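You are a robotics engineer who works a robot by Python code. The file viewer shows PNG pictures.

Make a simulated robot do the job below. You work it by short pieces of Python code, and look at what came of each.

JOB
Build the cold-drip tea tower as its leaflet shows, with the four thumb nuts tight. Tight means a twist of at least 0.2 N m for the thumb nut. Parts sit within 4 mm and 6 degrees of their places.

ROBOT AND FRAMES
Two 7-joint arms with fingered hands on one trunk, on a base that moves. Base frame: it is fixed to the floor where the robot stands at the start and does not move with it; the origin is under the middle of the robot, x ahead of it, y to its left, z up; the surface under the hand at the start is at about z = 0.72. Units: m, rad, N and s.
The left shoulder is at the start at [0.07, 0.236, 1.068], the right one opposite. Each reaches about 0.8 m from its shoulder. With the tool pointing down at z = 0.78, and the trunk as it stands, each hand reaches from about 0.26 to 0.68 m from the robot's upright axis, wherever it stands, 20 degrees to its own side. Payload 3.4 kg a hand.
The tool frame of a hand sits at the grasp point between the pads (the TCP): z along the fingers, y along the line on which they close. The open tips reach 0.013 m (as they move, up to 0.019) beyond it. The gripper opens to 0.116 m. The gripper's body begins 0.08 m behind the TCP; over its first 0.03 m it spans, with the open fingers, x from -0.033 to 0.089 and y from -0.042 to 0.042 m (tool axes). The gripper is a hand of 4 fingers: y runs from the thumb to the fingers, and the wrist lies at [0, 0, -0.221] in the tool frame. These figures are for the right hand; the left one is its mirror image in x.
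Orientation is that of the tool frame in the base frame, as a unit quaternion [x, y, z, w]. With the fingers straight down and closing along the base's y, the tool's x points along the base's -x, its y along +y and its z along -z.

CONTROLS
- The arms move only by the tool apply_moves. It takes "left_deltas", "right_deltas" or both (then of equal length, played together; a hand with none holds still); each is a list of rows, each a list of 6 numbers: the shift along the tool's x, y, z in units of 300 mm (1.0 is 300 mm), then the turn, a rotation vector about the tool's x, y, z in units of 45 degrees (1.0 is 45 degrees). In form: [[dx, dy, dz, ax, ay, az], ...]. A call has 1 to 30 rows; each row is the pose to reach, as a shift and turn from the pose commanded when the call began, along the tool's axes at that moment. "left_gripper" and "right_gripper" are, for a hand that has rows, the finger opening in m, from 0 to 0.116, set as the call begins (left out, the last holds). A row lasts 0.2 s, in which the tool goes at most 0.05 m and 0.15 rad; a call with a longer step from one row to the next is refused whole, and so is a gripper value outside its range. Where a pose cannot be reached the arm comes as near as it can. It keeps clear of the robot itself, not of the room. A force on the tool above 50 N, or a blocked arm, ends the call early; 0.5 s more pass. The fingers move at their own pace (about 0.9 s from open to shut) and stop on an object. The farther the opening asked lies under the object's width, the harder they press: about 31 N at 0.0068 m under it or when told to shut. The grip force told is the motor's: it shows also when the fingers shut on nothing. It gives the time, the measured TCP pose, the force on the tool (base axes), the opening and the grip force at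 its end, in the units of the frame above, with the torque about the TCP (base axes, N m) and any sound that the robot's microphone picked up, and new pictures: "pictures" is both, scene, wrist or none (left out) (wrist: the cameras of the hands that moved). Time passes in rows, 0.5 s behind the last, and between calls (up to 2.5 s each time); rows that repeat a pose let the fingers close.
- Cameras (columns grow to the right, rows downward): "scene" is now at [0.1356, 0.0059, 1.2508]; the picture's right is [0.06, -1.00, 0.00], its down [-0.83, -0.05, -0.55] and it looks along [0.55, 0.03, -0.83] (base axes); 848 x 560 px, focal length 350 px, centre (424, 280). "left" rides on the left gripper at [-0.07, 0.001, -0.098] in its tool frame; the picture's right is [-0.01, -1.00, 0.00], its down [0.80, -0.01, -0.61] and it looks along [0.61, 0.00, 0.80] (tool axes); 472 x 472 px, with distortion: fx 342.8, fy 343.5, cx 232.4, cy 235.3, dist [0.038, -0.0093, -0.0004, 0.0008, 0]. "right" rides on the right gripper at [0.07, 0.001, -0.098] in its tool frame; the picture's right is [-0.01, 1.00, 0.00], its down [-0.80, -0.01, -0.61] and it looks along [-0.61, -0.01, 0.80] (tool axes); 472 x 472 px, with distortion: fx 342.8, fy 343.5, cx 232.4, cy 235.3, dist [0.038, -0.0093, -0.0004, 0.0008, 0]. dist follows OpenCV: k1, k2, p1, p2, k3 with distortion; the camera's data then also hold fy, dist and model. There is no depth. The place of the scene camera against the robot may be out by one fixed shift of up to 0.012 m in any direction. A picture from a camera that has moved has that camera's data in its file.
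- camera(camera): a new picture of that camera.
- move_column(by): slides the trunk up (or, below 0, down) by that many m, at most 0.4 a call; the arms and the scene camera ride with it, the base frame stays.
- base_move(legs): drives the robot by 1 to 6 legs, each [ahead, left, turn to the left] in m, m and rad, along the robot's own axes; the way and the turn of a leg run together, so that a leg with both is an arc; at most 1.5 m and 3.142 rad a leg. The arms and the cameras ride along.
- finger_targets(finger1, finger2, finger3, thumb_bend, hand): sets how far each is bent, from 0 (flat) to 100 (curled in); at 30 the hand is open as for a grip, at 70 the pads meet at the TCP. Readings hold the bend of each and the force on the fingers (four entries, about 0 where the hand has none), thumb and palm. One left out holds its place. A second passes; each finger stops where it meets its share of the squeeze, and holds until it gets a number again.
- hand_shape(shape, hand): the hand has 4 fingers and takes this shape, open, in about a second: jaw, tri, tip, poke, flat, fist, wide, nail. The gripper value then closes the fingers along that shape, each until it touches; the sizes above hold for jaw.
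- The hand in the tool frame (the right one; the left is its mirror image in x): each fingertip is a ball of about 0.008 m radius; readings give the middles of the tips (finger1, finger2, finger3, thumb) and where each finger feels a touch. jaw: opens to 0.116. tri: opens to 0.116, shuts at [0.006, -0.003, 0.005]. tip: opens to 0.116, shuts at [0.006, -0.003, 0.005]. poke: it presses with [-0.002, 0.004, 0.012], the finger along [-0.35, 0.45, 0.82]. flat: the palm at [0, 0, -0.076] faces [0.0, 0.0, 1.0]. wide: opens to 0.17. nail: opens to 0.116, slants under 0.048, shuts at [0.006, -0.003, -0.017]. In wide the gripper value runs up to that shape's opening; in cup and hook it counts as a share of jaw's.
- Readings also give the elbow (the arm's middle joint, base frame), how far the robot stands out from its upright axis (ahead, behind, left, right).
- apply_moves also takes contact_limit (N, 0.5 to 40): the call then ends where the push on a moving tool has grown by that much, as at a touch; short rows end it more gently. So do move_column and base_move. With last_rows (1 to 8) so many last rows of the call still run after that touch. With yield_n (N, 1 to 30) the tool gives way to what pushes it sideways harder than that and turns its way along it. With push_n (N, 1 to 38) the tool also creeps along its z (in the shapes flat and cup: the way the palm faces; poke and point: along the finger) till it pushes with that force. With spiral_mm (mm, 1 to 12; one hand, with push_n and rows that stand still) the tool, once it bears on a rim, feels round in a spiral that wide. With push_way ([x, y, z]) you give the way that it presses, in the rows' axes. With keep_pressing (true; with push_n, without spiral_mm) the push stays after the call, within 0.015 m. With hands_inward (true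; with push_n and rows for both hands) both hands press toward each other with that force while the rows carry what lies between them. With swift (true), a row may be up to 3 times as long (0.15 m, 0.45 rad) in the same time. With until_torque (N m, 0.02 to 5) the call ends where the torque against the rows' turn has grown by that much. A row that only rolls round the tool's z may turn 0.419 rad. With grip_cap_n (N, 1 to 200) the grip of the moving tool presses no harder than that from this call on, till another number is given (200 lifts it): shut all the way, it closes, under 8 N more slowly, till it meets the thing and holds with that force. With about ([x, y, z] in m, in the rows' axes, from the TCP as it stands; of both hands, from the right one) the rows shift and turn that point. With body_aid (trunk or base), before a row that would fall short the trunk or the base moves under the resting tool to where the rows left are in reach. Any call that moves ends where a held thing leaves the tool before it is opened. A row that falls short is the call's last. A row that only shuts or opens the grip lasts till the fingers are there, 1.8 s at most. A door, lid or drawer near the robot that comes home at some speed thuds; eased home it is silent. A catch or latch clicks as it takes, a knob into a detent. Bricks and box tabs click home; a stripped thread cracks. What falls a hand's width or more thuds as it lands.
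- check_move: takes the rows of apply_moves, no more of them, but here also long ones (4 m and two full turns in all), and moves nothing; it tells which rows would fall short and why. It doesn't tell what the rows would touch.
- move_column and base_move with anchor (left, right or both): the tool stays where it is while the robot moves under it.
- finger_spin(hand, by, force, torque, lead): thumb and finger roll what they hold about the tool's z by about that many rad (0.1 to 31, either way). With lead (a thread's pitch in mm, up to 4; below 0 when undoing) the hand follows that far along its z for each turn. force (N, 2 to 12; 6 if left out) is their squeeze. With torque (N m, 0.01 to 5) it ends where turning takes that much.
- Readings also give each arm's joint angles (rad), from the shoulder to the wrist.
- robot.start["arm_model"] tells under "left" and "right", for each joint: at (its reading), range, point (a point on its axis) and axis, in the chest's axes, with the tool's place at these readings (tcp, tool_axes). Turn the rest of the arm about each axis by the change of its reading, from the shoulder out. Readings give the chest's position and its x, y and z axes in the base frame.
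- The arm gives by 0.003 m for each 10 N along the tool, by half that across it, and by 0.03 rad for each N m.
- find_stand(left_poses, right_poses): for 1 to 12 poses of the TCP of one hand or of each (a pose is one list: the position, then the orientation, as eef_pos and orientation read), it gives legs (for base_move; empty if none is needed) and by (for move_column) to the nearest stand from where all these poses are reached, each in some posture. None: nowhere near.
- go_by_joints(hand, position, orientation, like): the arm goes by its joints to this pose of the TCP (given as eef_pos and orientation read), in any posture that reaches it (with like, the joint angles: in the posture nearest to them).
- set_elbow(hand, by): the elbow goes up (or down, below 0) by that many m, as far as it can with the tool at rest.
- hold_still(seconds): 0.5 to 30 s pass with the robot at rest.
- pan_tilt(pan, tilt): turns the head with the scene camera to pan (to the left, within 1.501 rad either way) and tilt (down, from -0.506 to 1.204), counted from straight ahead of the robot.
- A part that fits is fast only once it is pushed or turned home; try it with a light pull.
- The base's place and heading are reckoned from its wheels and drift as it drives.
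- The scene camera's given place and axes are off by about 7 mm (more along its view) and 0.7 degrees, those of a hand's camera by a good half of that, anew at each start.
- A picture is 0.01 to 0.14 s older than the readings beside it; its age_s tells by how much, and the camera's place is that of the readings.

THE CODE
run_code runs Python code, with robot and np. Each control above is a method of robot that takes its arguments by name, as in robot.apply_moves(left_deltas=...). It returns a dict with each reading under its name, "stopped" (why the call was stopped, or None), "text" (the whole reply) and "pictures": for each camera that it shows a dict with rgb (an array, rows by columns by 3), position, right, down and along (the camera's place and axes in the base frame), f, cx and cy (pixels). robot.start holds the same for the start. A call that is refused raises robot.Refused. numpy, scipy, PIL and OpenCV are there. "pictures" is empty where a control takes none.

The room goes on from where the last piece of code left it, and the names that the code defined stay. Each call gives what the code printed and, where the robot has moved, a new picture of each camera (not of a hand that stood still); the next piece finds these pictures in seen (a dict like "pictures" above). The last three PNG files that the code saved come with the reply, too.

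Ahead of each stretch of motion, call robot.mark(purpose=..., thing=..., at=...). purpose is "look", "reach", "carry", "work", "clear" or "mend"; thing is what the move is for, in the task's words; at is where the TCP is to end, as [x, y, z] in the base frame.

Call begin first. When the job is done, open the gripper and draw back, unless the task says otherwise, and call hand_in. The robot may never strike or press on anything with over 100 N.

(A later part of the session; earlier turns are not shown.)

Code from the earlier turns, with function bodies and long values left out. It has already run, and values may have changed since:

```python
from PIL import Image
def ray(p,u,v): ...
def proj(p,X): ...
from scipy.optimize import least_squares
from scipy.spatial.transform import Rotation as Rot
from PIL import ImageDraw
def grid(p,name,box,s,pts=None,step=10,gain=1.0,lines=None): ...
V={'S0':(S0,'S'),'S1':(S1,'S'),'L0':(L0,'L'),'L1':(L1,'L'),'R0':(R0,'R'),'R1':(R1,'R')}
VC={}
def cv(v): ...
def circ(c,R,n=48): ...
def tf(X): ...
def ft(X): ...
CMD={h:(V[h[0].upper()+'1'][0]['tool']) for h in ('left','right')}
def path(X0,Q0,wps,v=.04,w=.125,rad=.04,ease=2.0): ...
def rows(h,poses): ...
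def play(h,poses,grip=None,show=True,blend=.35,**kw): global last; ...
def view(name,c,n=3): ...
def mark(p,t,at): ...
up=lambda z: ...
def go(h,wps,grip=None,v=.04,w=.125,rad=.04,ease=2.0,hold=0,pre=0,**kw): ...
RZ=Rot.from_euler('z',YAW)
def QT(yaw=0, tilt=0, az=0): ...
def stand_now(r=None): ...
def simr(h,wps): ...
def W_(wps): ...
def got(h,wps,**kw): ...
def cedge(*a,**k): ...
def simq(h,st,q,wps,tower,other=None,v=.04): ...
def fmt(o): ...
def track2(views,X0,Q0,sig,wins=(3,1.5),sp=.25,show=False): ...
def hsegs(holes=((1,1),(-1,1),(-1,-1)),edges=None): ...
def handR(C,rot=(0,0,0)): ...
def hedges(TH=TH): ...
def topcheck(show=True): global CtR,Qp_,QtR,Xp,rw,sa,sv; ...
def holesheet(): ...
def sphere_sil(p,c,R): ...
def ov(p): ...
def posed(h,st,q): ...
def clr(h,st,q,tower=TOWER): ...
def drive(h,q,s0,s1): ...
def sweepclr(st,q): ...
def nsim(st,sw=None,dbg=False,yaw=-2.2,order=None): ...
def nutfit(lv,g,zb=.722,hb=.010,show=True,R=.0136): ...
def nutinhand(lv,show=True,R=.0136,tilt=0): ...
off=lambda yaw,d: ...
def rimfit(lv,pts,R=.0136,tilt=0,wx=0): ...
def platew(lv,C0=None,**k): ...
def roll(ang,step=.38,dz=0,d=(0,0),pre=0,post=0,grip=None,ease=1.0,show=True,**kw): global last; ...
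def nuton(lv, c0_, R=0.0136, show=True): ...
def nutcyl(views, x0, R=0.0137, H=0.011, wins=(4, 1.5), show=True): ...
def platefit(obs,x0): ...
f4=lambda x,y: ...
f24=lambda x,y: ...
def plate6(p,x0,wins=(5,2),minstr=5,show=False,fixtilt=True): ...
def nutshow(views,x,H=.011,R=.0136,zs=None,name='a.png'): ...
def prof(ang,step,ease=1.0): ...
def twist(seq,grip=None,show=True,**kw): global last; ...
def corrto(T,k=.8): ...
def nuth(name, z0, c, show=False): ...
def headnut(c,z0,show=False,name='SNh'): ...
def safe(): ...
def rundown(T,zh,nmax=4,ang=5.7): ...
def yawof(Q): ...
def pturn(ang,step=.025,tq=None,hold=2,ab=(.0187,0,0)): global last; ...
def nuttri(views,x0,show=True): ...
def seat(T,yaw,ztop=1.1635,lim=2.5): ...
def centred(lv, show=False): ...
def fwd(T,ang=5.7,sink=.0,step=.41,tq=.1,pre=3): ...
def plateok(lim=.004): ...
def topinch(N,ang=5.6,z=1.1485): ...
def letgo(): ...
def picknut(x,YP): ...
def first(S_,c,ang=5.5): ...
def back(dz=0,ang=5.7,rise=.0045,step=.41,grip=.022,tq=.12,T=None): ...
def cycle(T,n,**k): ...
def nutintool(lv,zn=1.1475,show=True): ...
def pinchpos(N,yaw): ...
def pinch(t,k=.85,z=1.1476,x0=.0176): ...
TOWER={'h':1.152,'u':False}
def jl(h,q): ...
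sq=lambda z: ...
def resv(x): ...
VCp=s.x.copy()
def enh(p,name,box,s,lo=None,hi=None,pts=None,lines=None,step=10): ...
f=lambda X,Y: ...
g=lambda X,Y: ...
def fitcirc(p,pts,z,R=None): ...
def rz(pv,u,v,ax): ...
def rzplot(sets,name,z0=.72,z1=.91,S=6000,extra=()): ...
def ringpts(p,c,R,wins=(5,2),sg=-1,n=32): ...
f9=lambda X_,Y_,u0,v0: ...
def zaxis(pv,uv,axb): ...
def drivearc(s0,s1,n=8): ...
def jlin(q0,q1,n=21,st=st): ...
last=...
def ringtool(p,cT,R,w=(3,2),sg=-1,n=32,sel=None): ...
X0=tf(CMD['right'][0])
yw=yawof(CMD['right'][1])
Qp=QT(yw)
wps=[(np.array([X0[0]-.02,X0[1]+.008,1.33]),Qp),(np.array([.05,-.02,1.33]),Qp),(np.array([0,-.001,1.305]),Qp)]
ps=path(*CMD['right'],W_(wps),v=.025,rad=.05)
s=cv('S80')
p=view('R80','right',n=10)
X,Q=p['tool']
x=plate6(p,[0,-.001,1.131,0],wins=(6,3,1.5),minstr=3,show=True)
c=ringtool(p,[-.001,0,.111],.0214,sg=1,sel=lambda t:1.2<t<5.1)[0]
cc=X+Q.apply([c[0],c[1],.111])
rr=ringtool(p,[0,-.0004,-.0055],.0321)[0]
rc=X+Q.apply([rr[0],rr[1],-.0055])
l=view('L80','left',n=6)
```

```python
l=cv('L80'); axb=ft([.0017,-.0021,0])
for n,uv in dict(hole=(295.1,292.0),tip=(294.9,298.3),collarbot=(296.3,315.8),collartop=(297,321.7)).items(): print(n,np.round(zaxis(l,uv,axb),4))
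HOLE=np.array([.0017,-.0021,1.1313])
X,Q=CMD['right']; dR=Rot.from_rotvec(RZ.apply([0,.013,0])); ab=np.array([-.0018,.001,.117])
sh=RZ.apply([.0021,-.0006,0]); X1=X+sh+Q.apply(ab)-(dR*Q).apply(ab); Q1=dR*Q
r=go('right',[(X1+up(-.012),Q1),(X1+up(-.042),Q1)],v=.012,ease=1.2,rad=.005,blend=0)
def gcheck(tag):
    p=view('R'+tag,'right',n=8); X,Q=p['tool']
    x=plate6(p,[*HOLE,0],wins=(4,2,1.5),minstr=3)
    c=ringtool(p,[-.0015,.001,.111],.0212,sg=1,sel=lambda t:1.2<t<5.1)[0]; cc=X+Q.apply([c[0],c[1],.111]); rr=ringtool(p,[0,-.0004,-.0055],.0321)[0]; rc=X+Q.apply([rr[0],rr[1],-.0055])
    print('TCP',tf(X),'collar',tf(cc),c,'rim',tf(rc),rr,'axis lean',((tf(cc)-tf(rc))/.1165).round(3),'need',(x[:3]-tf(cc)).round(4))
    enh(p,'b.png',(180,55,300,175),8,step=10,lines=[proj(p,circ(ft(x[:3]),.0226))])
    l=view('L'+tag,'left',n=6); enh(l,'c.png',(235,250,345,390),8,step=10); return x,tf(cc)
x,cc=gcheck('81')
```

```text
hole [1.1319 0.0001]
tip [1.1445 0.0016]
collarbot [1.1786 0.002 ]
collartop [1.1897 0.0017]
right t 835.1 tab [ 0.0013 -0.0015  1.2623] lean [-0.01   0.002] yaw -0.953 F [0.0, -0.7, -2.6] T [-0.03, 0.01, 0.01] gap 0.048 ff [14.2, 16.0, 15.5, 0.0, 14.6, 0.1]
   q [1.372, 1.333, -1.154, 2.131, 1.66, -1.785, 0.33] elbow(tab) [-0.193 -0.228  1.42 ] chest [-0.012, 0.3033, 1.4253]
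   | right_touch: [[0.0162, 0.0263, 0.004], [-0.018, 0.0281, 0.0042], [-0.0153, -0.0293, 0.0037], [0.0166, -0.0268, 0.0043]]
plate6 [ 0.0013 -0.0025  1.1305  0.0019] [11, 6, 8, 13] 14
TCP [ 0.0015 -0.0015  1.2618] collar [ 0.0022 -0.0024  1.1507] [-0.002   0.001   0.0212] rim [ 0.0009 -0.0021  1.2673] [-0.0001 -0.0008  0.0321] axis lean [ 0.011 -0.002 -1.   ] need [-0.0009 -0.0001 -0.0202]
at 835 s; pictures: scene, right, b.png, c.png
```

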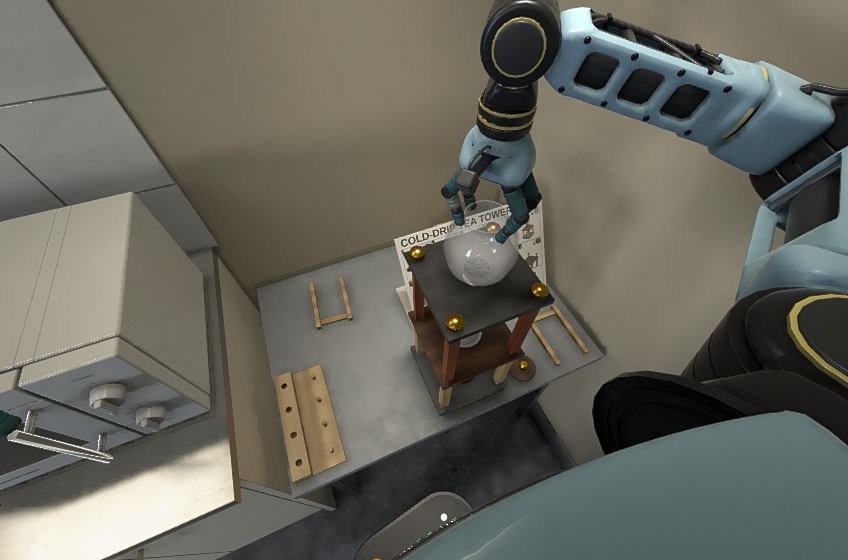

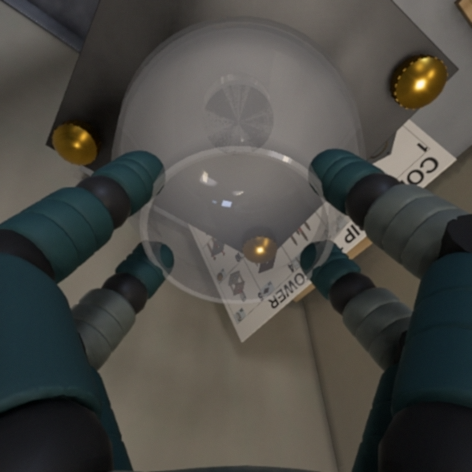

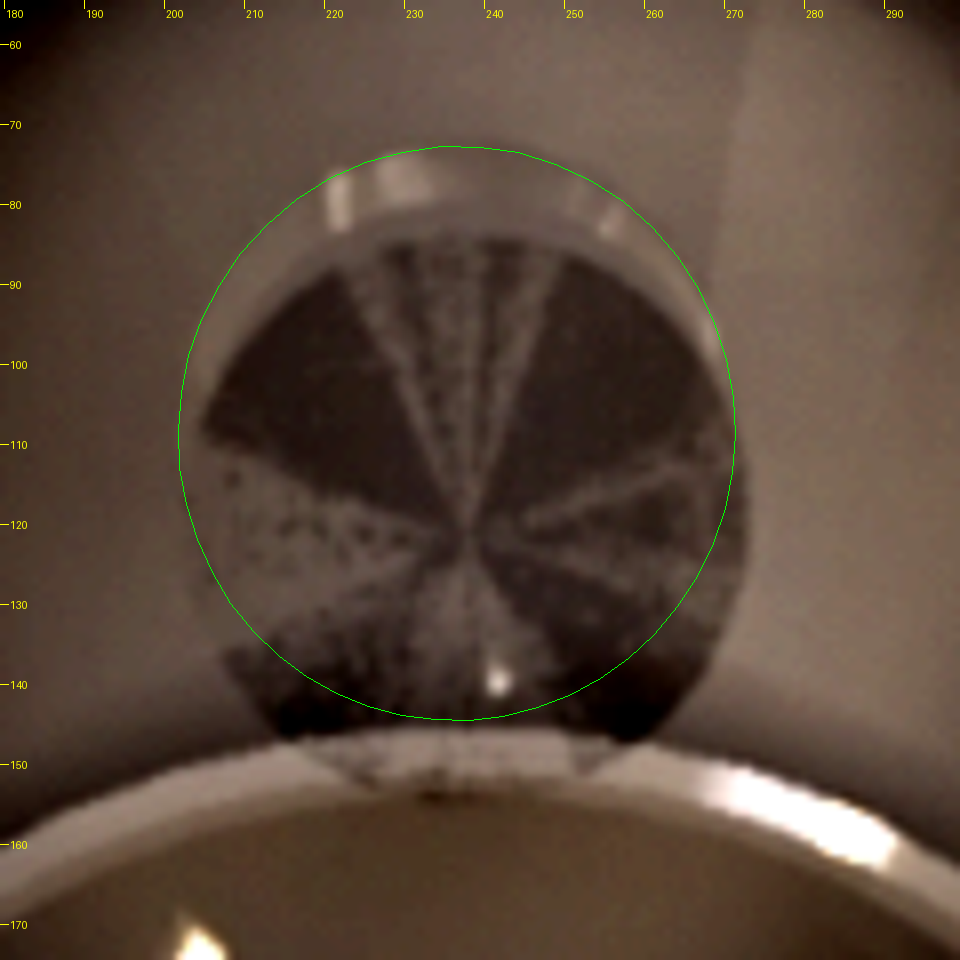

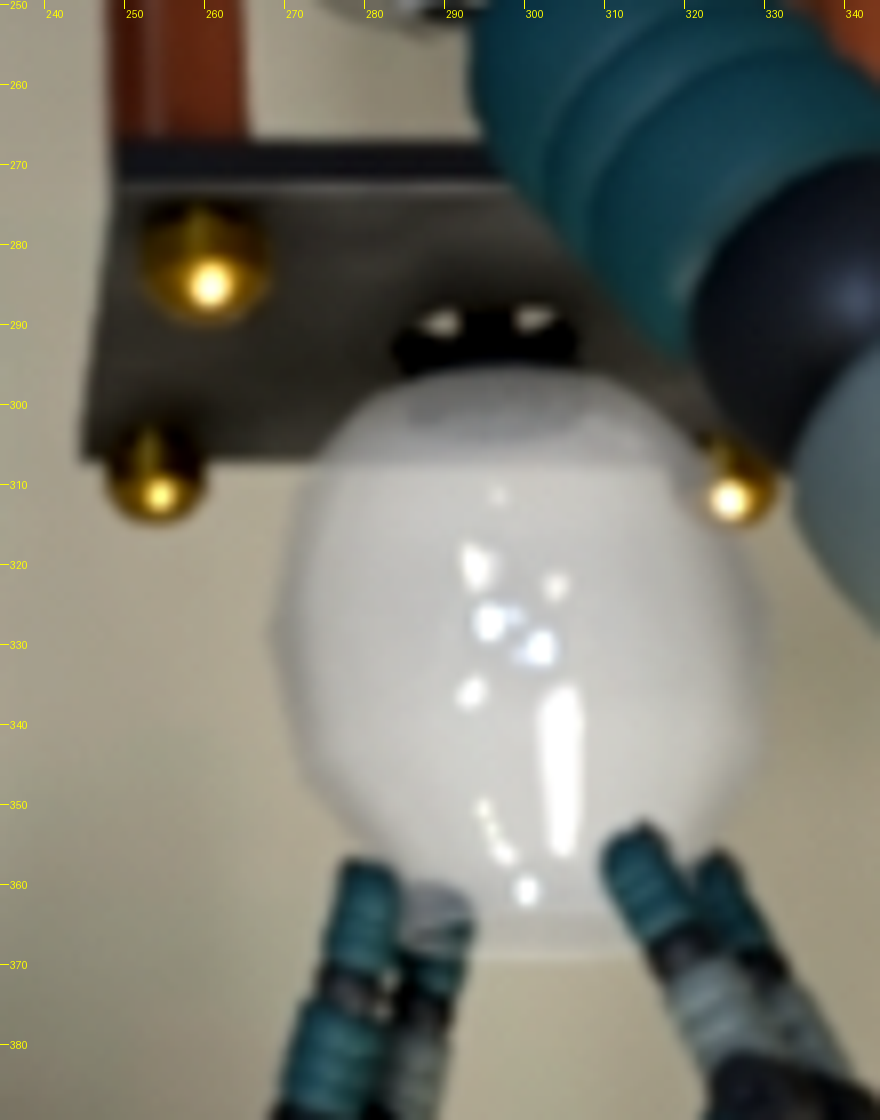

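```python
X,Q=CMD['right']; sh=RZ.apply([-.0007,-.0001,0])
ps=[(X+sh+up(-d),Q) for d in(.002,.005,.008,.0105,.013,.015,.0165,.018,.0192,.0204,.0216,.0228,.024)]
r=play('right',ps,contact_limit=4.5,blend=0); print(r['stopped'],r.get('right_mean force'))
x,cc=gcheck('82')
```

```text
right t 838.0 tab [ 0.002  -0.001   1.2451] lean [-0.01   0.002] yaw -0.953 F [0.7, 1.2, -0.9] T [0.03, 0.0, 0.0] gap 0.048 ff [15.0, 16.2, 15.9, 0.0, 14.5, 0.0]
   q [1.332, 1.347, -1.173, 2.143, 1.625, -1.74, 0.325] elbow(tab) [-0.2   -0.225  1.415] chest [-0.012, 0.3034, 1.4252]
   | right_touch: [[0.0158, 0.0259, 0.0043], [-0.0175, 0.0281, 0.0038], [-0.0159, -0.0288, 0.0036], [0.0157, -0.027, 0.0037]]
   | stopped in row 12 (right hand): the force on the tool changed by as much as was asked; the commanded pose now lies on the row's line, as far along as the tool got
stopped in row 12 (right hand): the force on the tool changed by as much as was asked; the commanded pose now lies on the row's line, as far along as the tool got None
plate6 [ 0.0024 -0.0019  1.1308  0.0026] [12, 5, 10, 13] 16
TCP [ 0.0022 -0.0008  1.2441] collar [ 0.0032 -0.0018  1.1331] [-0.0023  0.0011  0.0213] rim [ 0.0019 -0.0014  1.2496] [-0.0002 -0.0006  0.0322] axis lean [ 0.011 -0.004 -1.   ] need [-0.0008 -0.     -0.0022]
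at 838 s; pictures: scene, right, b.png, c.png
```

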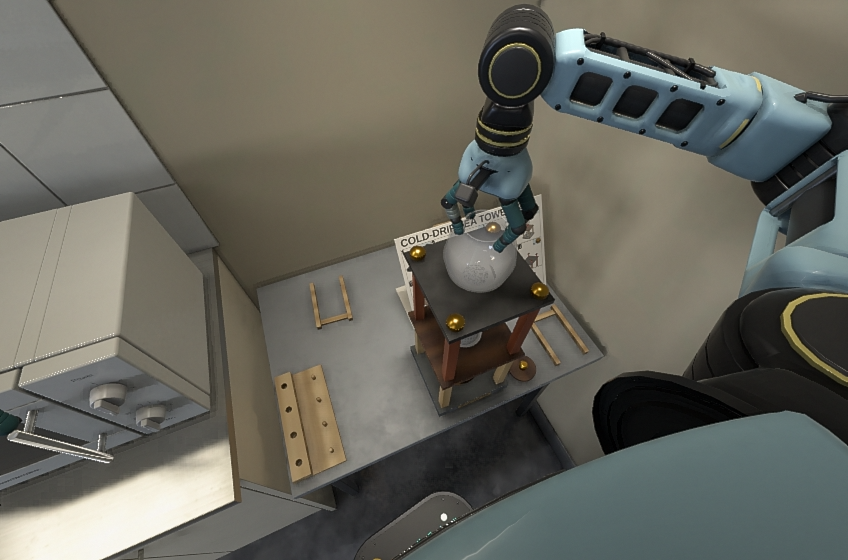

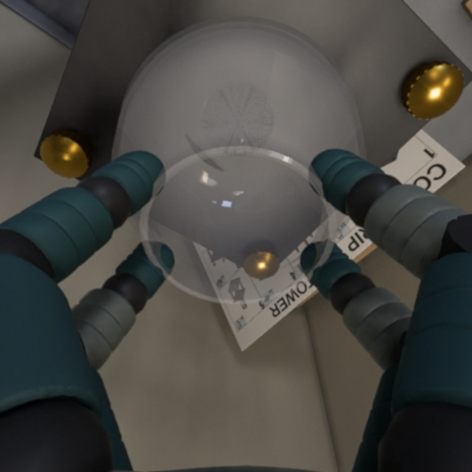

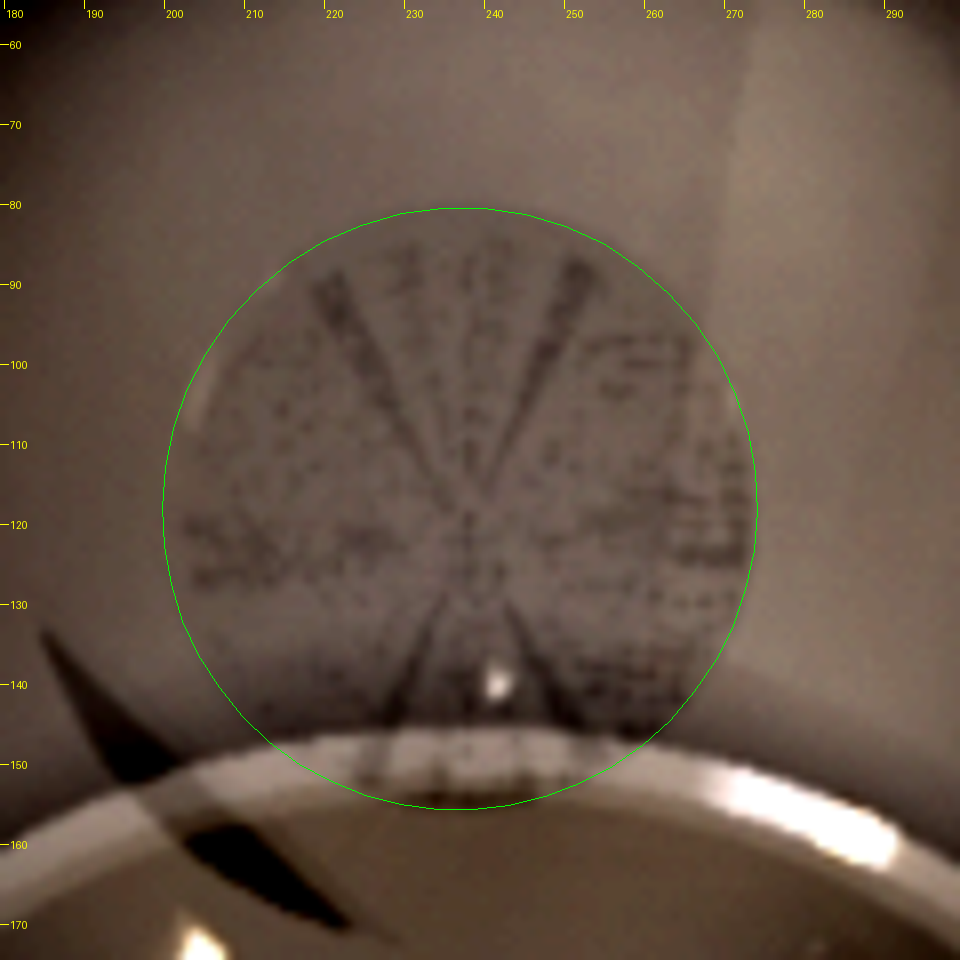

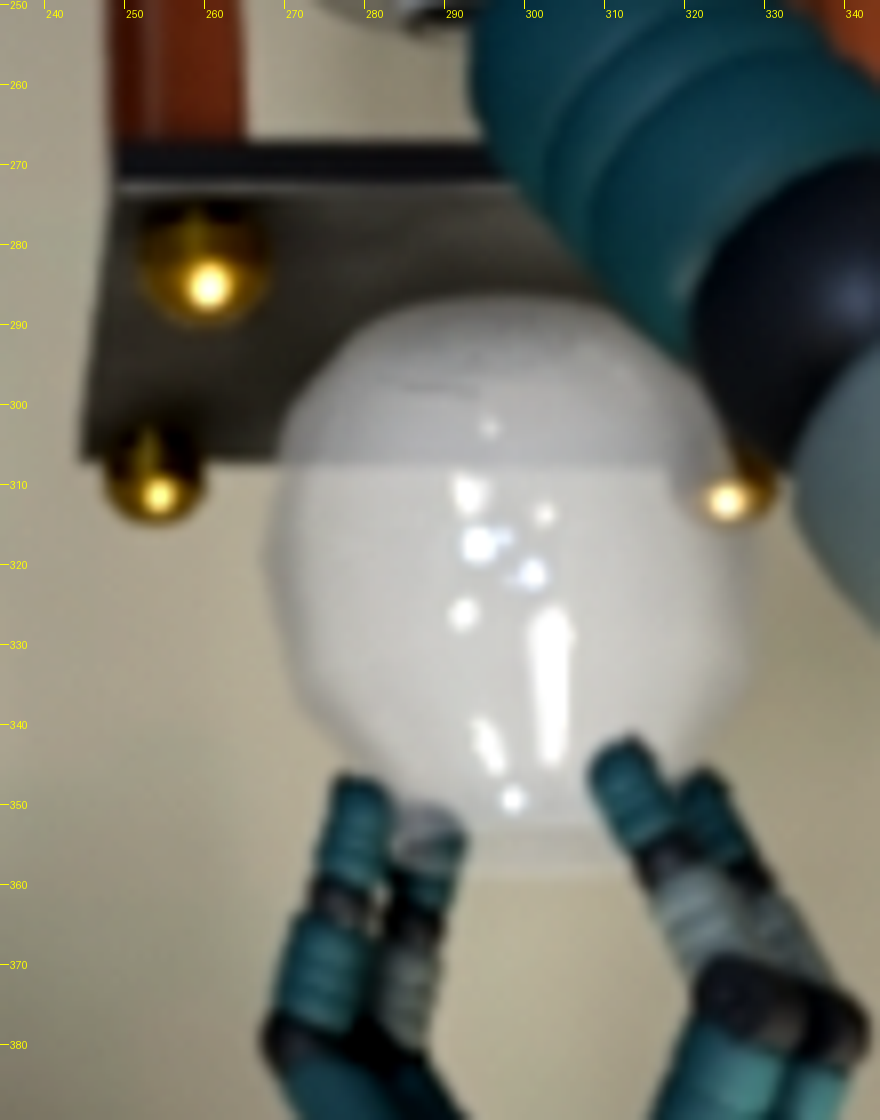

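```python
Lc=ft([-.0695,-.1549,.745]); cand=[]
for k in V:
    q=cv(k); d=Lc-q['position']
    if d@q['along']<=.05: continue
    H,W=q['rgb'].shape[:2]; dd=d/np.linalg.norm(d)
    if dd@q['along']<.55: continue
    u,v=proj(q,Lc)[0]
    if 15<u<W-15 and 15<v<H-15:
        uu,vv=proj(q,ft([-.0695,-.1549,.7565]))[0]; col=q['rgb'][int(vv)-1:int(vv)+2,int(uu)-1:int(uu)+2].reshape(-1,3).mean(0)
        if col[0]>1.6*col[2] and col[1]>1.3*col[2]: cand.append((round(float(np.linalg.norm(d)),3),round(float(np.arcsin(-dd[2])),2),k))
cand.sort(); print(cand)
sel=[c[2] for c in cand[:6]]+[c[2] for c in sorted(cand,key=lambda c:c[1])[:6]]
M=Image.new('RGB',(4*420,3*420))
for i,k in enumerate(sel):
    q=cv(k); u,v=proj(q,Lc)[0]; h=int(.05*343/((Lc-q['position'])@q['along']))
    grid(q,'/tmp/t.png',(int(u)-h,int(v)-h,int(u)+h,int(v)+h),210/h,step=10,gain=1.5); im=Image.open('/tmp/t.png'); ImageDraw.Draw(im).text((380,400),k,fill=(0,255,255)); M.paste(im,((i%4)*420,(i//4)*420))
M.save('a.png')
```

```text
[(0.279, 1.1, 'L13'), (0.28, 1.1, 'L12'), (0.297, 1.14, 'L11'), (0.298, 1.15, 'L10'), (0.302, 0.78, 'L4'), (0.316, 0.82, 'L3'), (0.342, 1.19, 'L14'), (0.342, 1.2, 'L9'), (0.39, 1.06, 'L19'), (0.456, 1.24, 'L45'), (0.456, 1.24, 'L46'), (0.465, 1.24, 'L30'), (0.467, 1.24, 'L44'), (0.477, 1.25, 'L43'), (0.49, 1.22, 'L37'), (0.513, 1.38, 'N56'), (0.514, 1.38, 'N55'), (0.53, 1.25, 'N58'), (0.535, 1.12, 'LT'), (0.537, 1.26, 'L36'), (0.54, 1.21, 'N6'), (0.542, 1.18, 'S0'), (0.548, 1.22, 'N5'), (0.551, 1.15, 'N8'), (0.553, 1.15, 'N9'), (0.555, 1.14, 'N14'), (0.558, 1.12, 'N10'), (0.558, 1.14, 'N13'), (0.558, 1.14, 'Ntmp'), (0.562, 1.1, 'N11'), (0.562, 1.25, 'N4'), (0.589, 1.12, 'N12'), (0.597, 1.01, 'N77'), (0.697, 1.27, 'S40'), (0.698, 1.27, 'S43'), (0.698, 1.27, 'S44'), (0.698, 1.27, 'S45'),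 (0.698, 1.36, 'S72'), (0.698, 1.36, 'S73'), (0.699, 1.27, 'S47'), (0.709, 1.29, 'S71'), (0.712, 1.22, 'SN42'), (0.713, 1.23, 'SN53'), (0.713, 1.23, 'SN63'), (0.714, 1.23, 'SN10'), (0.714, 1.23, 'SN13'), (0.714, 1.23, 'SN31'), (0.714, 1.23, 'SN38'), (0.714, 1.23, 'SN6'), (0.714, 1.23, 'SN9'), (0.715, 1.23, 'SB'), (0.715, 1.23, 'SN18'), (0.715, 1.23, 'SN19'), (0.715, 1.23, 'SN21'), (0.715, 1.23, 'SN33'), (0.715, 1.23, 'SN34'), (0.715, 1.23, 'SN36'), (0.715, 1.23, 'SN4'), (0.715, 1.23, 'SN5'), (0.716, 1.23, 'S70'), (0.716, 1.23, 'SN11'), (0.716, 1.23, 'SN12'), (0.716, 1.23, 'SN16'), (0.716, 1.23, 'SN22'), (0.716, 1.23, 'SN23'), (0.716, 1.23, 'SN8'), (0.716, 1.23, 'SNh'), (0.717, 1.23, 'SN35'), (0.717, 1.23, 'SN73'), (0.739, 1.29, 'S36'), (0.74, 1.29, 'S19'), (0.74, 1.29, 'S20'), (0.74, 1.29, 'S30'), (0.74, 1.29, 'S33'), (0.74, 1.29, 'S38'), (0.741, 1.29, 'S24'), (0.741, 1.29, 'S35'), (0.741, 1.29, 'S9'), (0.742, 1.29, 'S26'), (0.744, 1.29, 'S15'), (0.744, 1.29, 'S16'), (0.745, 1.29, 'S25'), (0.747, 1.29, 'S29'), (0.747, 1.29, 'S5'), (0.748, 1.3, 'S1'), (0.749, 1.25, 'S18'), (0.749, 1.3, 'S2'), (0.827, 0.85, 'L77'), (0.847, 1.09, 'S63'), (0.847, 1.09, 'S65'), (0.847, 1.09, 'SP'), (0.848, 1.09, 'S66'), (0.852, 1.09, 'SA_top'), (0.905, 1.13, 'S55'), (0.905, 1.13, 'S57'), (0.906, 1.12, 'S51'), (0.906, 1.12, 'S60'), (0.907, 1.12, 'S52'), (0.964, 1.1, 'S78'), (0.967, 1.1, 'S80'), (1.004, 0.67, 'L78'), (1.005, 0.67, 'L80'), (1.005, 0.67, 'L81'), (1.005, 0.67, 'L82')]
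at 838 s; pictures: t.png, a.png
```

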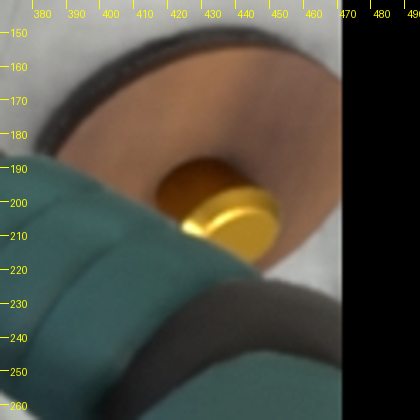

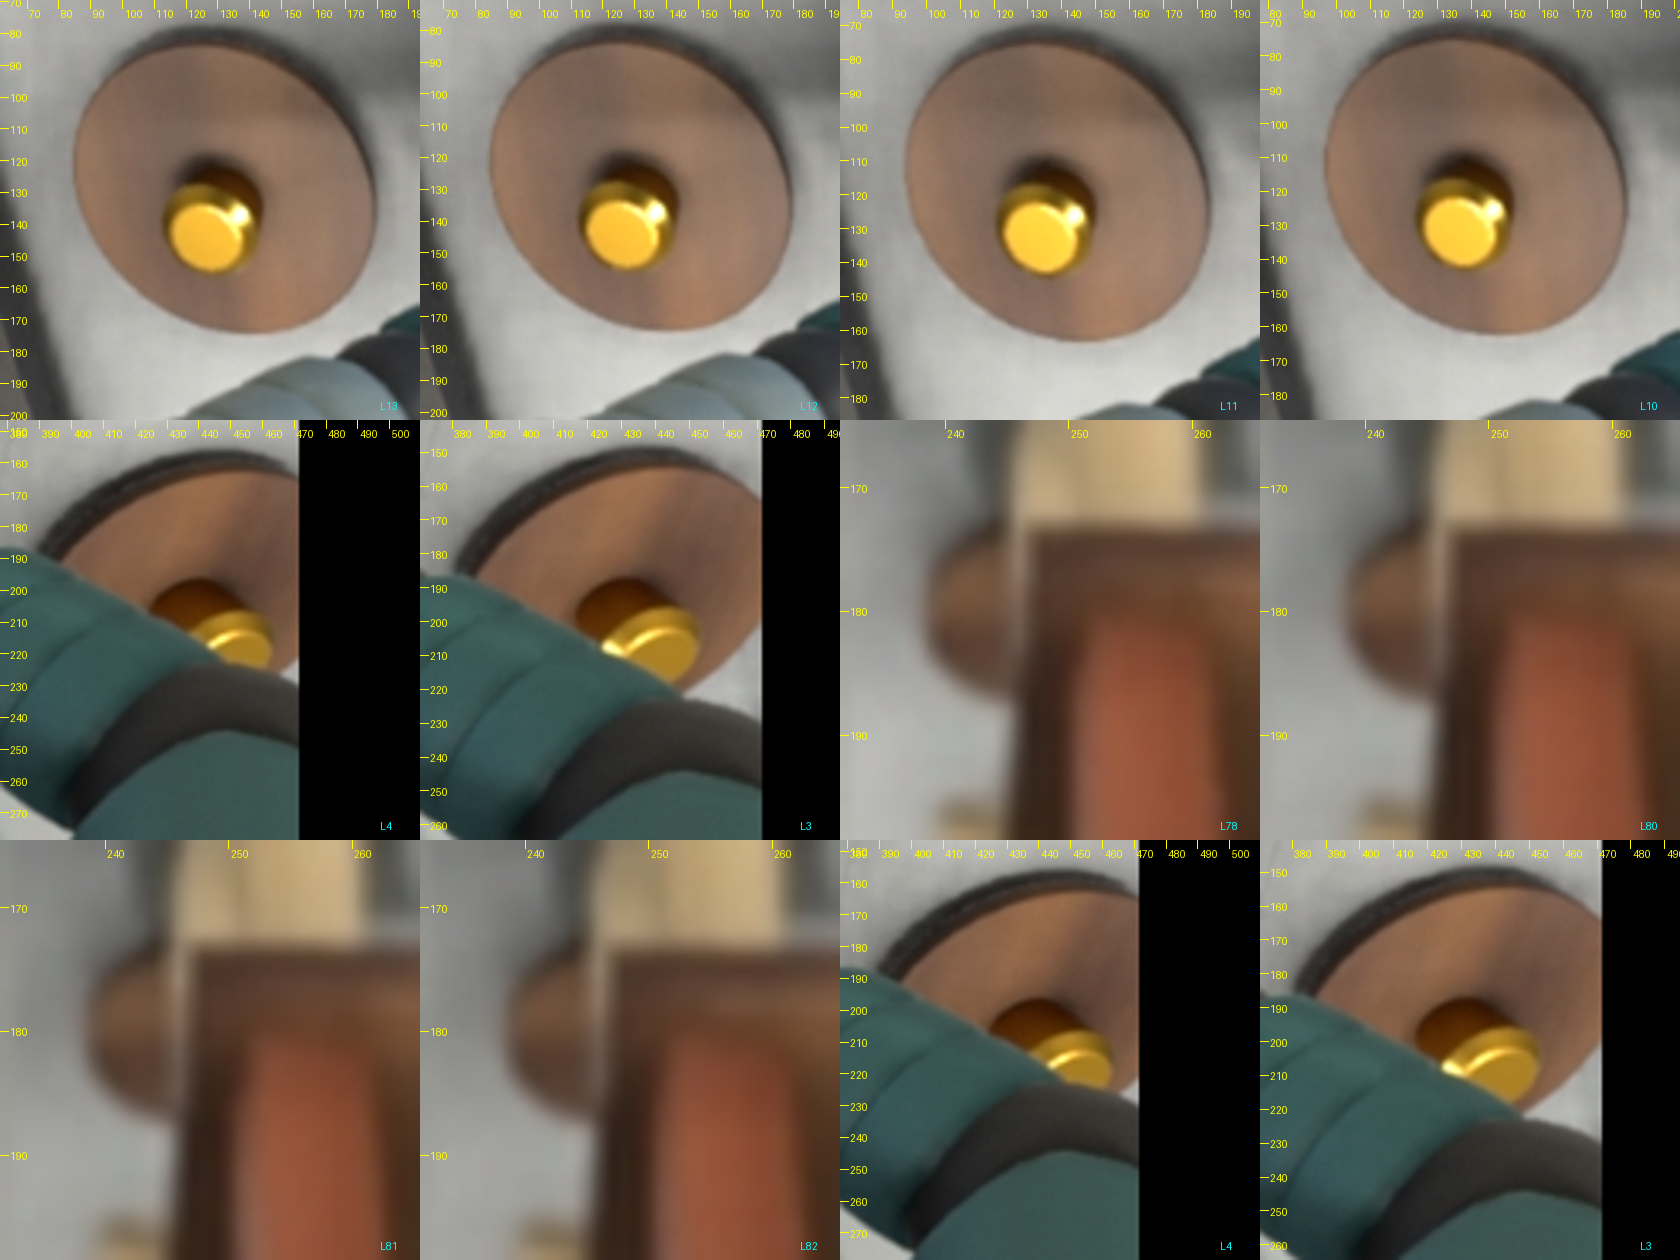

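```python
q=cv('L13'); 
for z in(.733,.737,.741):
    c=ft([-.0695,-.1549,z]); pts=cedge(q,c,.037,4,0,n=32,sel=lambda t:True); xx,rs=fitcirc(q,pts,z); print(z,xx,rs[::3])
q=cv('L13'); q3=cv('L3')
def lidlines(q,c,zt=.7365,zk=.7565,Rk=.0115):
    return [proj(q,circ(ft([c[0],c[1],z]),R)) for z,R in((zt,.037),(zt-.005,.037),(zt,Rk),(zk-.004,Rk),(zk,.009))]
grid(q,'a.png',(75,70,190,185),8,step=10,gain=1.5,lines=lidlines(q,(-.0695,-.1549)))
grid(q3,'b.png',(372,140,472,240),9,step=10,gain=1.5,lines=lidlines(q3,(-.0695,-.1549)))
```

```text
0.733 [-0.0685 -0.1549  0.0366] [ 0.2  0.3  0.  -1.1 -1.2  3.1  1.1 -0.9 -0.4 -0.   0.3]
0.737 [-0.0698 -0.1538  0.0358] [ 0.1  0.2  0.1 -0.8 -0.7 -1.1  1.4 -0.6 -0.3 -0.1  0.1]
0.741 [-0.0713 -0.1531  0.0356] [-0.3  0.1  0.1  1.2 -0.7 -1.3  0.4 -0.8 -0.2 -0.1 -0.2]
at 838 s; pictures: a.png, b.png
```

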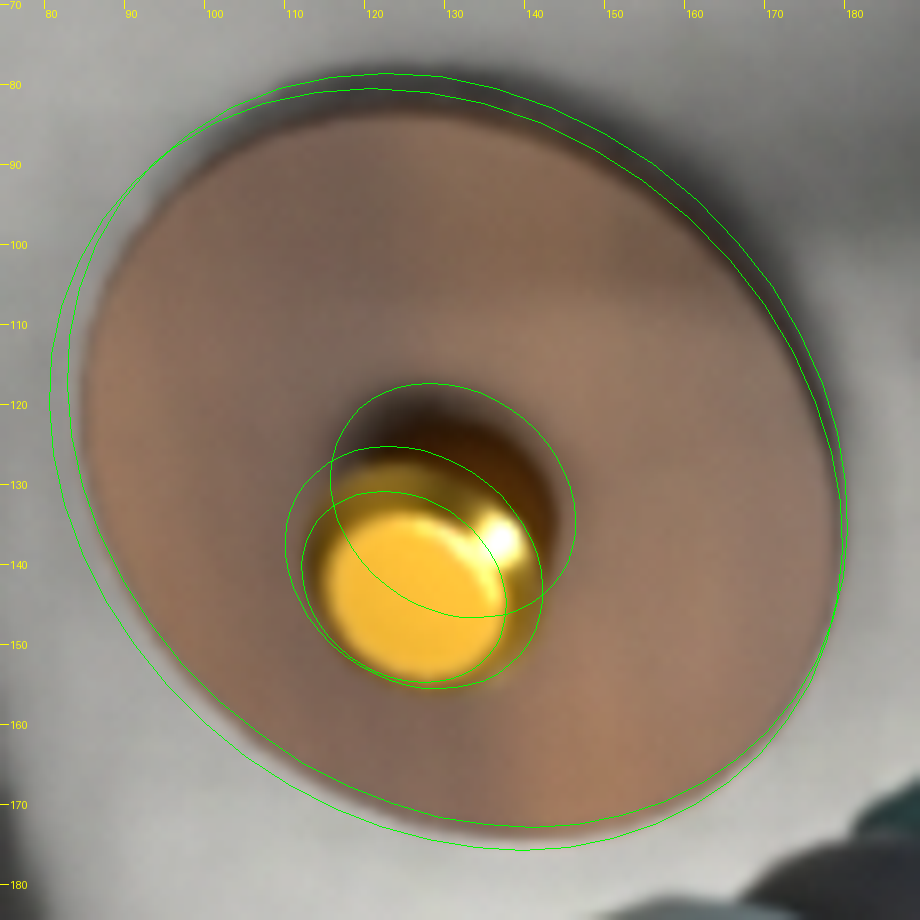

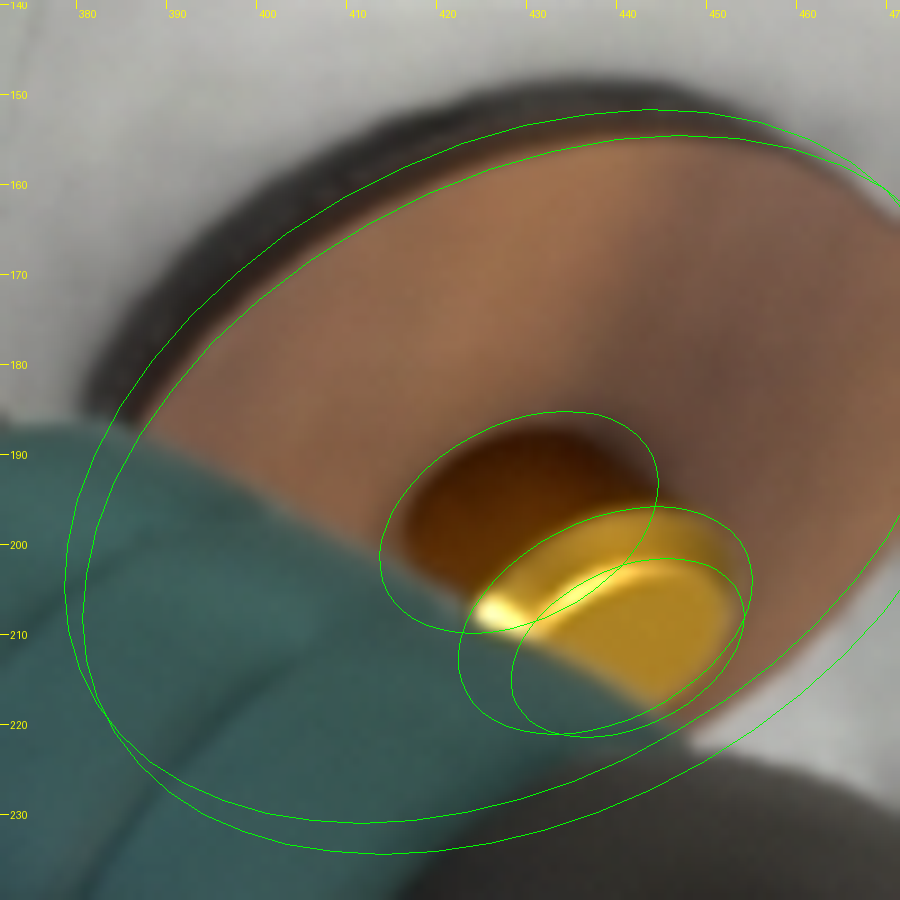

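```python
def handpts(h,X,M):
    s=1 if h=='right' else -1
    return X+np.array([[0,0,-.16],[0,.012,-.1],[0,-.012,-.1],[s*.072,0,-.105],[s*.045,0,-.135],[-s*.038,0,-.135],[.019,.05,-.05],[-.019,.05,-.05],[.019,-.05,-.05],[-.019,-.05,-.05]])@M.T,np.array([.042,.035,.035,.024,.02,.026,.012,.012,.012,.012])
st=stand_now(); qR=np.array(last['right_joint angles']); X0=tf(CMD['right'][0]); yw=yawof(CMD['right'][1]); print(st,X0,yw)
KN=np.array([-.0695,-.1549,.748]); Ql=QT(.5,.06,1.2); PIN=np.array([-.019,0,.0042]); GL=KN-Ql.apply(PIN); print(GL)
wps=[(X0+[0,0,.045],QT(yw)),(np.array([-.105,-.205,1.285]),QT(-.25)),(np.array([-.115,-.215,1.0]),QT(.4,.06,1.2)),(GL+[-.012,-.028,.065],Ql)]
q,o=simq('right',st,qR,wps,TOWER); print(fmt(o),o,q.round(2),posed('right',st,q)[2].round(3))
q2,o=simq('right',st,q,[(GL+[0,0,.02],Ql),(GL,Ql)],TOWER); print(fmt(o),q2.round(2),posed('right',st,q2)[2].round(3))
X,Q=CMD['right']
ps=[(X,Q),(X+up(.0005),Q),(X+up(.004),Q),(X+up(.014),Q)]+path(X+up(.014),Q,W_(wps),v=.038,w=.13,rad=.06,ease=1.6)
for x,q in ps: print(tf(x).round(3),end=' ')
print(len(ps),robot.check_move(right_deltas=rows('right',ps))['text'][:400])
```

```text
(np.float64(-0.4274746209934603), np.float64(0.2427317496412876), np.float64(0.15011754635867705), 1.4252) [ 0.002  -0.001   1.2451] -0.9528396063206113
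[-0.0863 -0.1642  0.7513]
err 0.000 jl 0.17 tower 0.037 {'err': np.float64(4.136352318034226e-06), 'jl': np.float64(0.17331361395452416), 'wallF': np.float64(0.42119360462139976), 'wallR': np.float64(0.07646262399725451), 'counter': np.float64(0.6012699749832079), 'micro': np.float64(0.4974115276872071), 'table': np.float64(0.12942818151468838), 'leaflet': np.float64(0.20666507362147873), 'tower': np.float64(0.036528148321774145), 'chest': np.float64(0.20268495903542041)} [ 0.92  1.14 -2.27  1.28  1.87 -0.23 -1.94] [[-0.323  0.018  1.425]
 [-0.193 -0.204  1.33 ]
 [-0.107 -0.205  1.037]]
err 0.000 jl 0.37 tower 0.007 [ 0.62  0.88 -2.01  0.91  2.11 -0.26 -2.18] [[-0.323  0.018  1.425]
 [-0.191 -0.158  1.261]
 [-0.095 -0.177  0.972]]
[ 0.002 -0.001  1.245] [ 0.002 -0.001  1.246] [ 0.002 -0.001  1.249] [ 0.002 -0.001  1.259] [ 0.002 -0.001  1.275] [-0.01  -0.023  1.29 ] [-0.026 -0.055  1.289] [-0.043 -0.086  1.288] [-0.059 -0.118  1.287] [-0.076 -0.15   1.286] [-0.092 -0.18   1.28 ] [-0.103 -0.2    1.258] [-0.107 -0.207  1.224] [-0.108 -0.208  1.188] [-0.11  -0.21   1.152] [-0.111 -0.211  1.116] [-0.112 -0.212  1.081] [-0.113 -0.213  1.045] [-0.113 -0.213  1.009] [-0.112 -0.211  0.973] [-0.109 -0.207  0.938] [-0.106 -0.203  0.902] [-0.103 -0.199  0.867] [-0.1   -0.194  0.832] [-0.098 -0.192  0.816] 25 every row is in reach
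right fingertips at the last pose, as now bent (base frame): [[0.218, -0.154, 0.812], [0.253, -0.139, 0.814], [0.276, -0.2, 0.812], [0.241, -0.212, 0.81]]
at 838 s; pictures: scene
```

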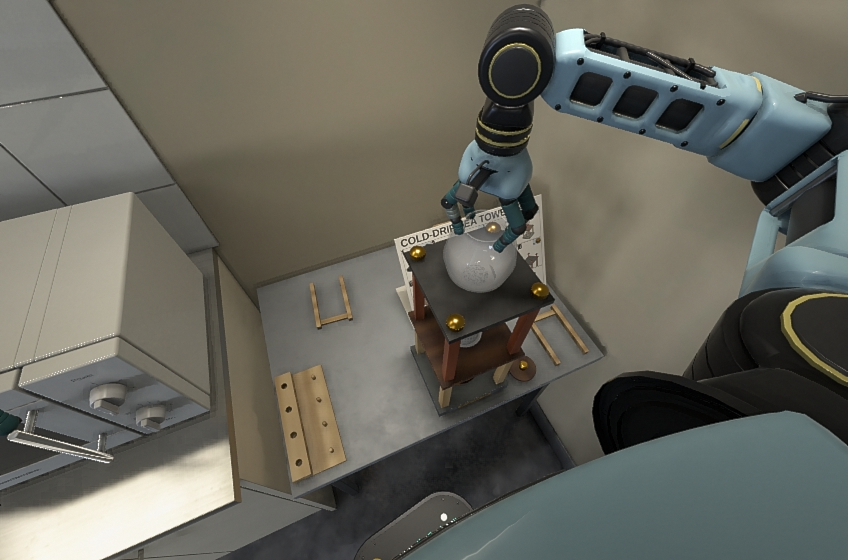

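```python
X,Q=CMD['right']
mark('clear','glass globe',X+up(.05))
wps=[(X0+[0,0,.052],QT(yw)),(np.array([-.105,-.205,1.29]),QT(-.25)),(np.array([-.115,-.215,1.0]),QT(.4,.06,1.2)),(GL+[-.012,-.028,.065],Ql)]
r=play('right',[(X,Q),(X+up(.0005),Q),(X+up(.004),Q),(X+up(.016),Q),(X+up(.036),Q),(X+up(.048),Q)],grip=.075)
s=view('S83','scene'); VC['S83']=VCp; s=cv('S83'); p=view('R83','right',n=6); l=view('L83','left',n=6)
x=plate6(p,[*HOLE,0],wins=(4,2,1.5),minstr=3); e,xr=ringpts(p,ft([.002,-.0015,1.2495]),.0321,wins=(4,2)); print('rim',xr)
enh(p,'a.png',(60,0,420,300),3,step=20,lines=[proj(p,circ(ft([xr[0],xr[1],1.2495]),xr[2])),proj(p,circ(ft(x[:3]),.0226))]); enh(l,'b.png',(235,250,345,390),7,step=10)
```

```text
right t 841.3 tab [ 0.0017 -0.0013  1.2922] lean [-0.012 -0.003] yaw -0.953 F [-0.8, 0.1, 0.0] T [0.0, 0.01, 0.0] gap 0.0756 ff [0.1, 0.0, 0.0, 0.0, 0.1, 0.0]
   q [1.412, 1.302, -1.1, 2.1, 1.705, -1.874, 0.342] elbow(tab) [-0.187 -0.22   1.421] chest [-0.0123, 0.3036, 1.4253]
plate6 [ 0.002  -0.0024  1.1314  0.011 ] [14, 5, 8, 6] 15
rim [ 0.0021 -0.0009  0.0323]
at 841 s; pictures: scene, right, a.png, b.png
```

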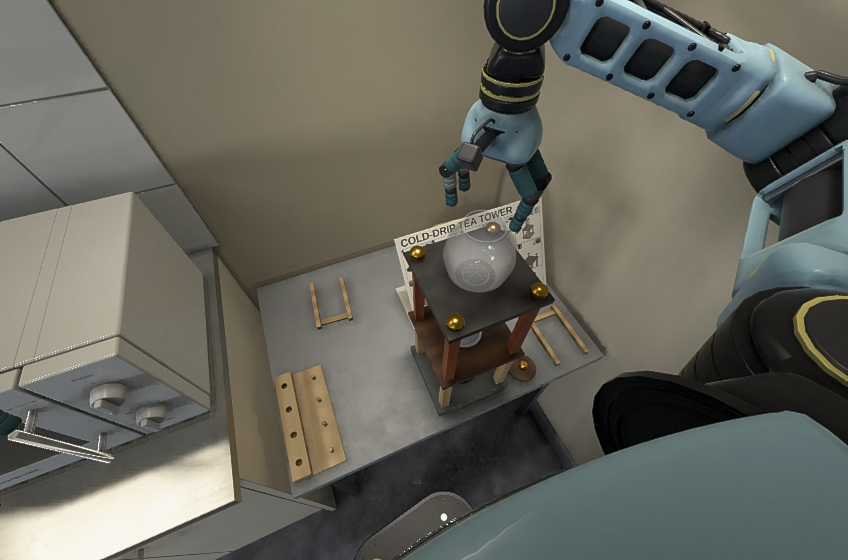

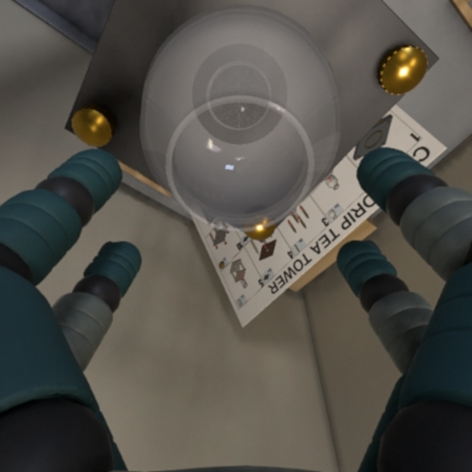

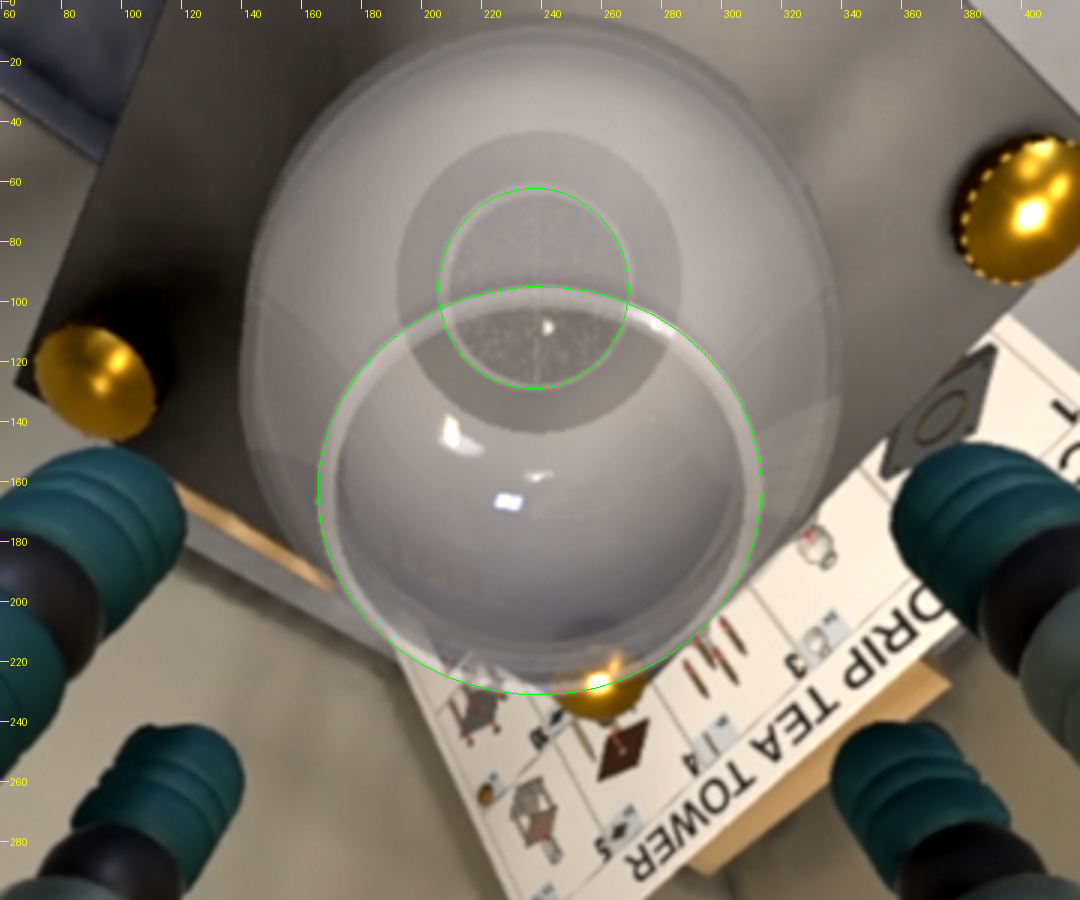

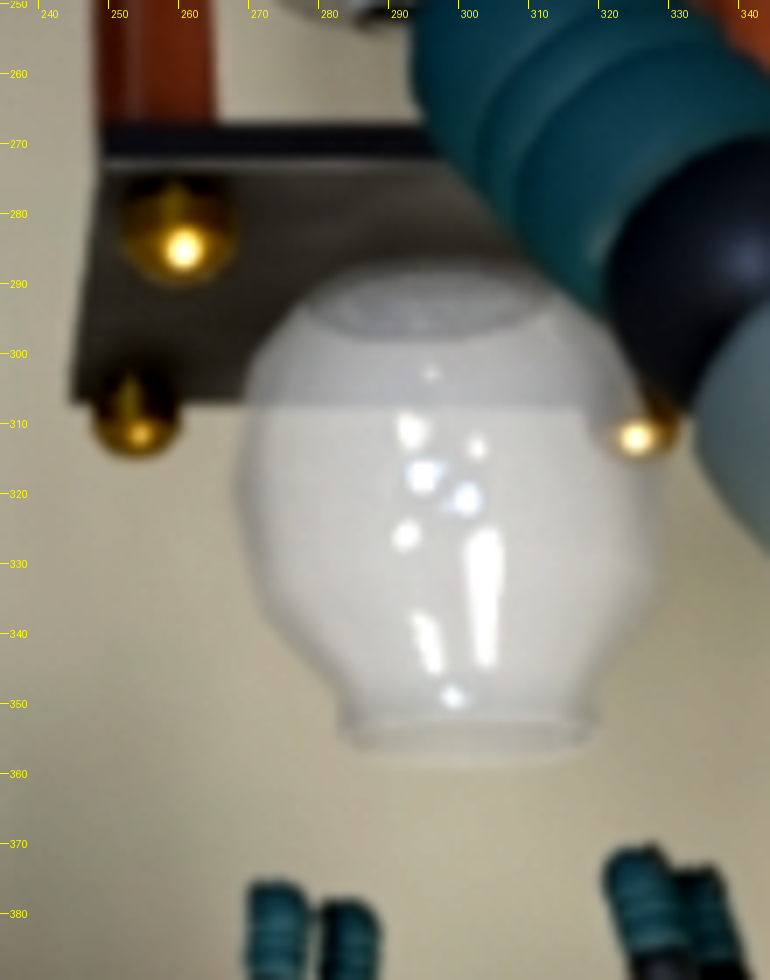

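```python
mark('reach','lid',ft(GL))
wps=[(np.array([-.105,-.205,1.295]),QT(-.25)),(np.array([-.115,-.215,1.0]),QT(.4,.06,1.2)),(GL+[-.008,-.022,.06],Ql)]
simr('right',wps)
r=got('right',wps,grip=.04,v=.038,w=.13,rad=.06)
p=view('R84','right',n=6); s=view('S84','scene'); VC['S84']=VCp; s=cv('S84')
grid(p,'a.png',(0,0,472,472),2.4,step=20,gain=1.6,lines=lidlines(p,(-.0695,-.1549),Rk=.0103))
```

```text
sim err 0.000 jl 0.15 sw 1.14 E [-0.19 -0.2   1.32] q [ 0.9   1.12 -2.25  1.26  1.87 -0.23 -1.92] {'tower': 0.03}
right t 846.1 tab [-0.0941 -0.1879  0.8136] lean [0.019 0.057] yaw 0.497 F [0.3, -0.2, 0.0] T [0.0, 0.01, 0.03] gap 0.0403 ff [0.0, 0.0, 0.0, 0.0, 0.0, 0.1]
   q [0.864, 1.154, -2.157, 1.286, 1.747, -0.272, -1.85] elbow(tab) [-0.199 -0.204  1.324] chest [-0.0136, 0.3015, 1.4217]
at 846 s; pictures: scene, right, a.png
```

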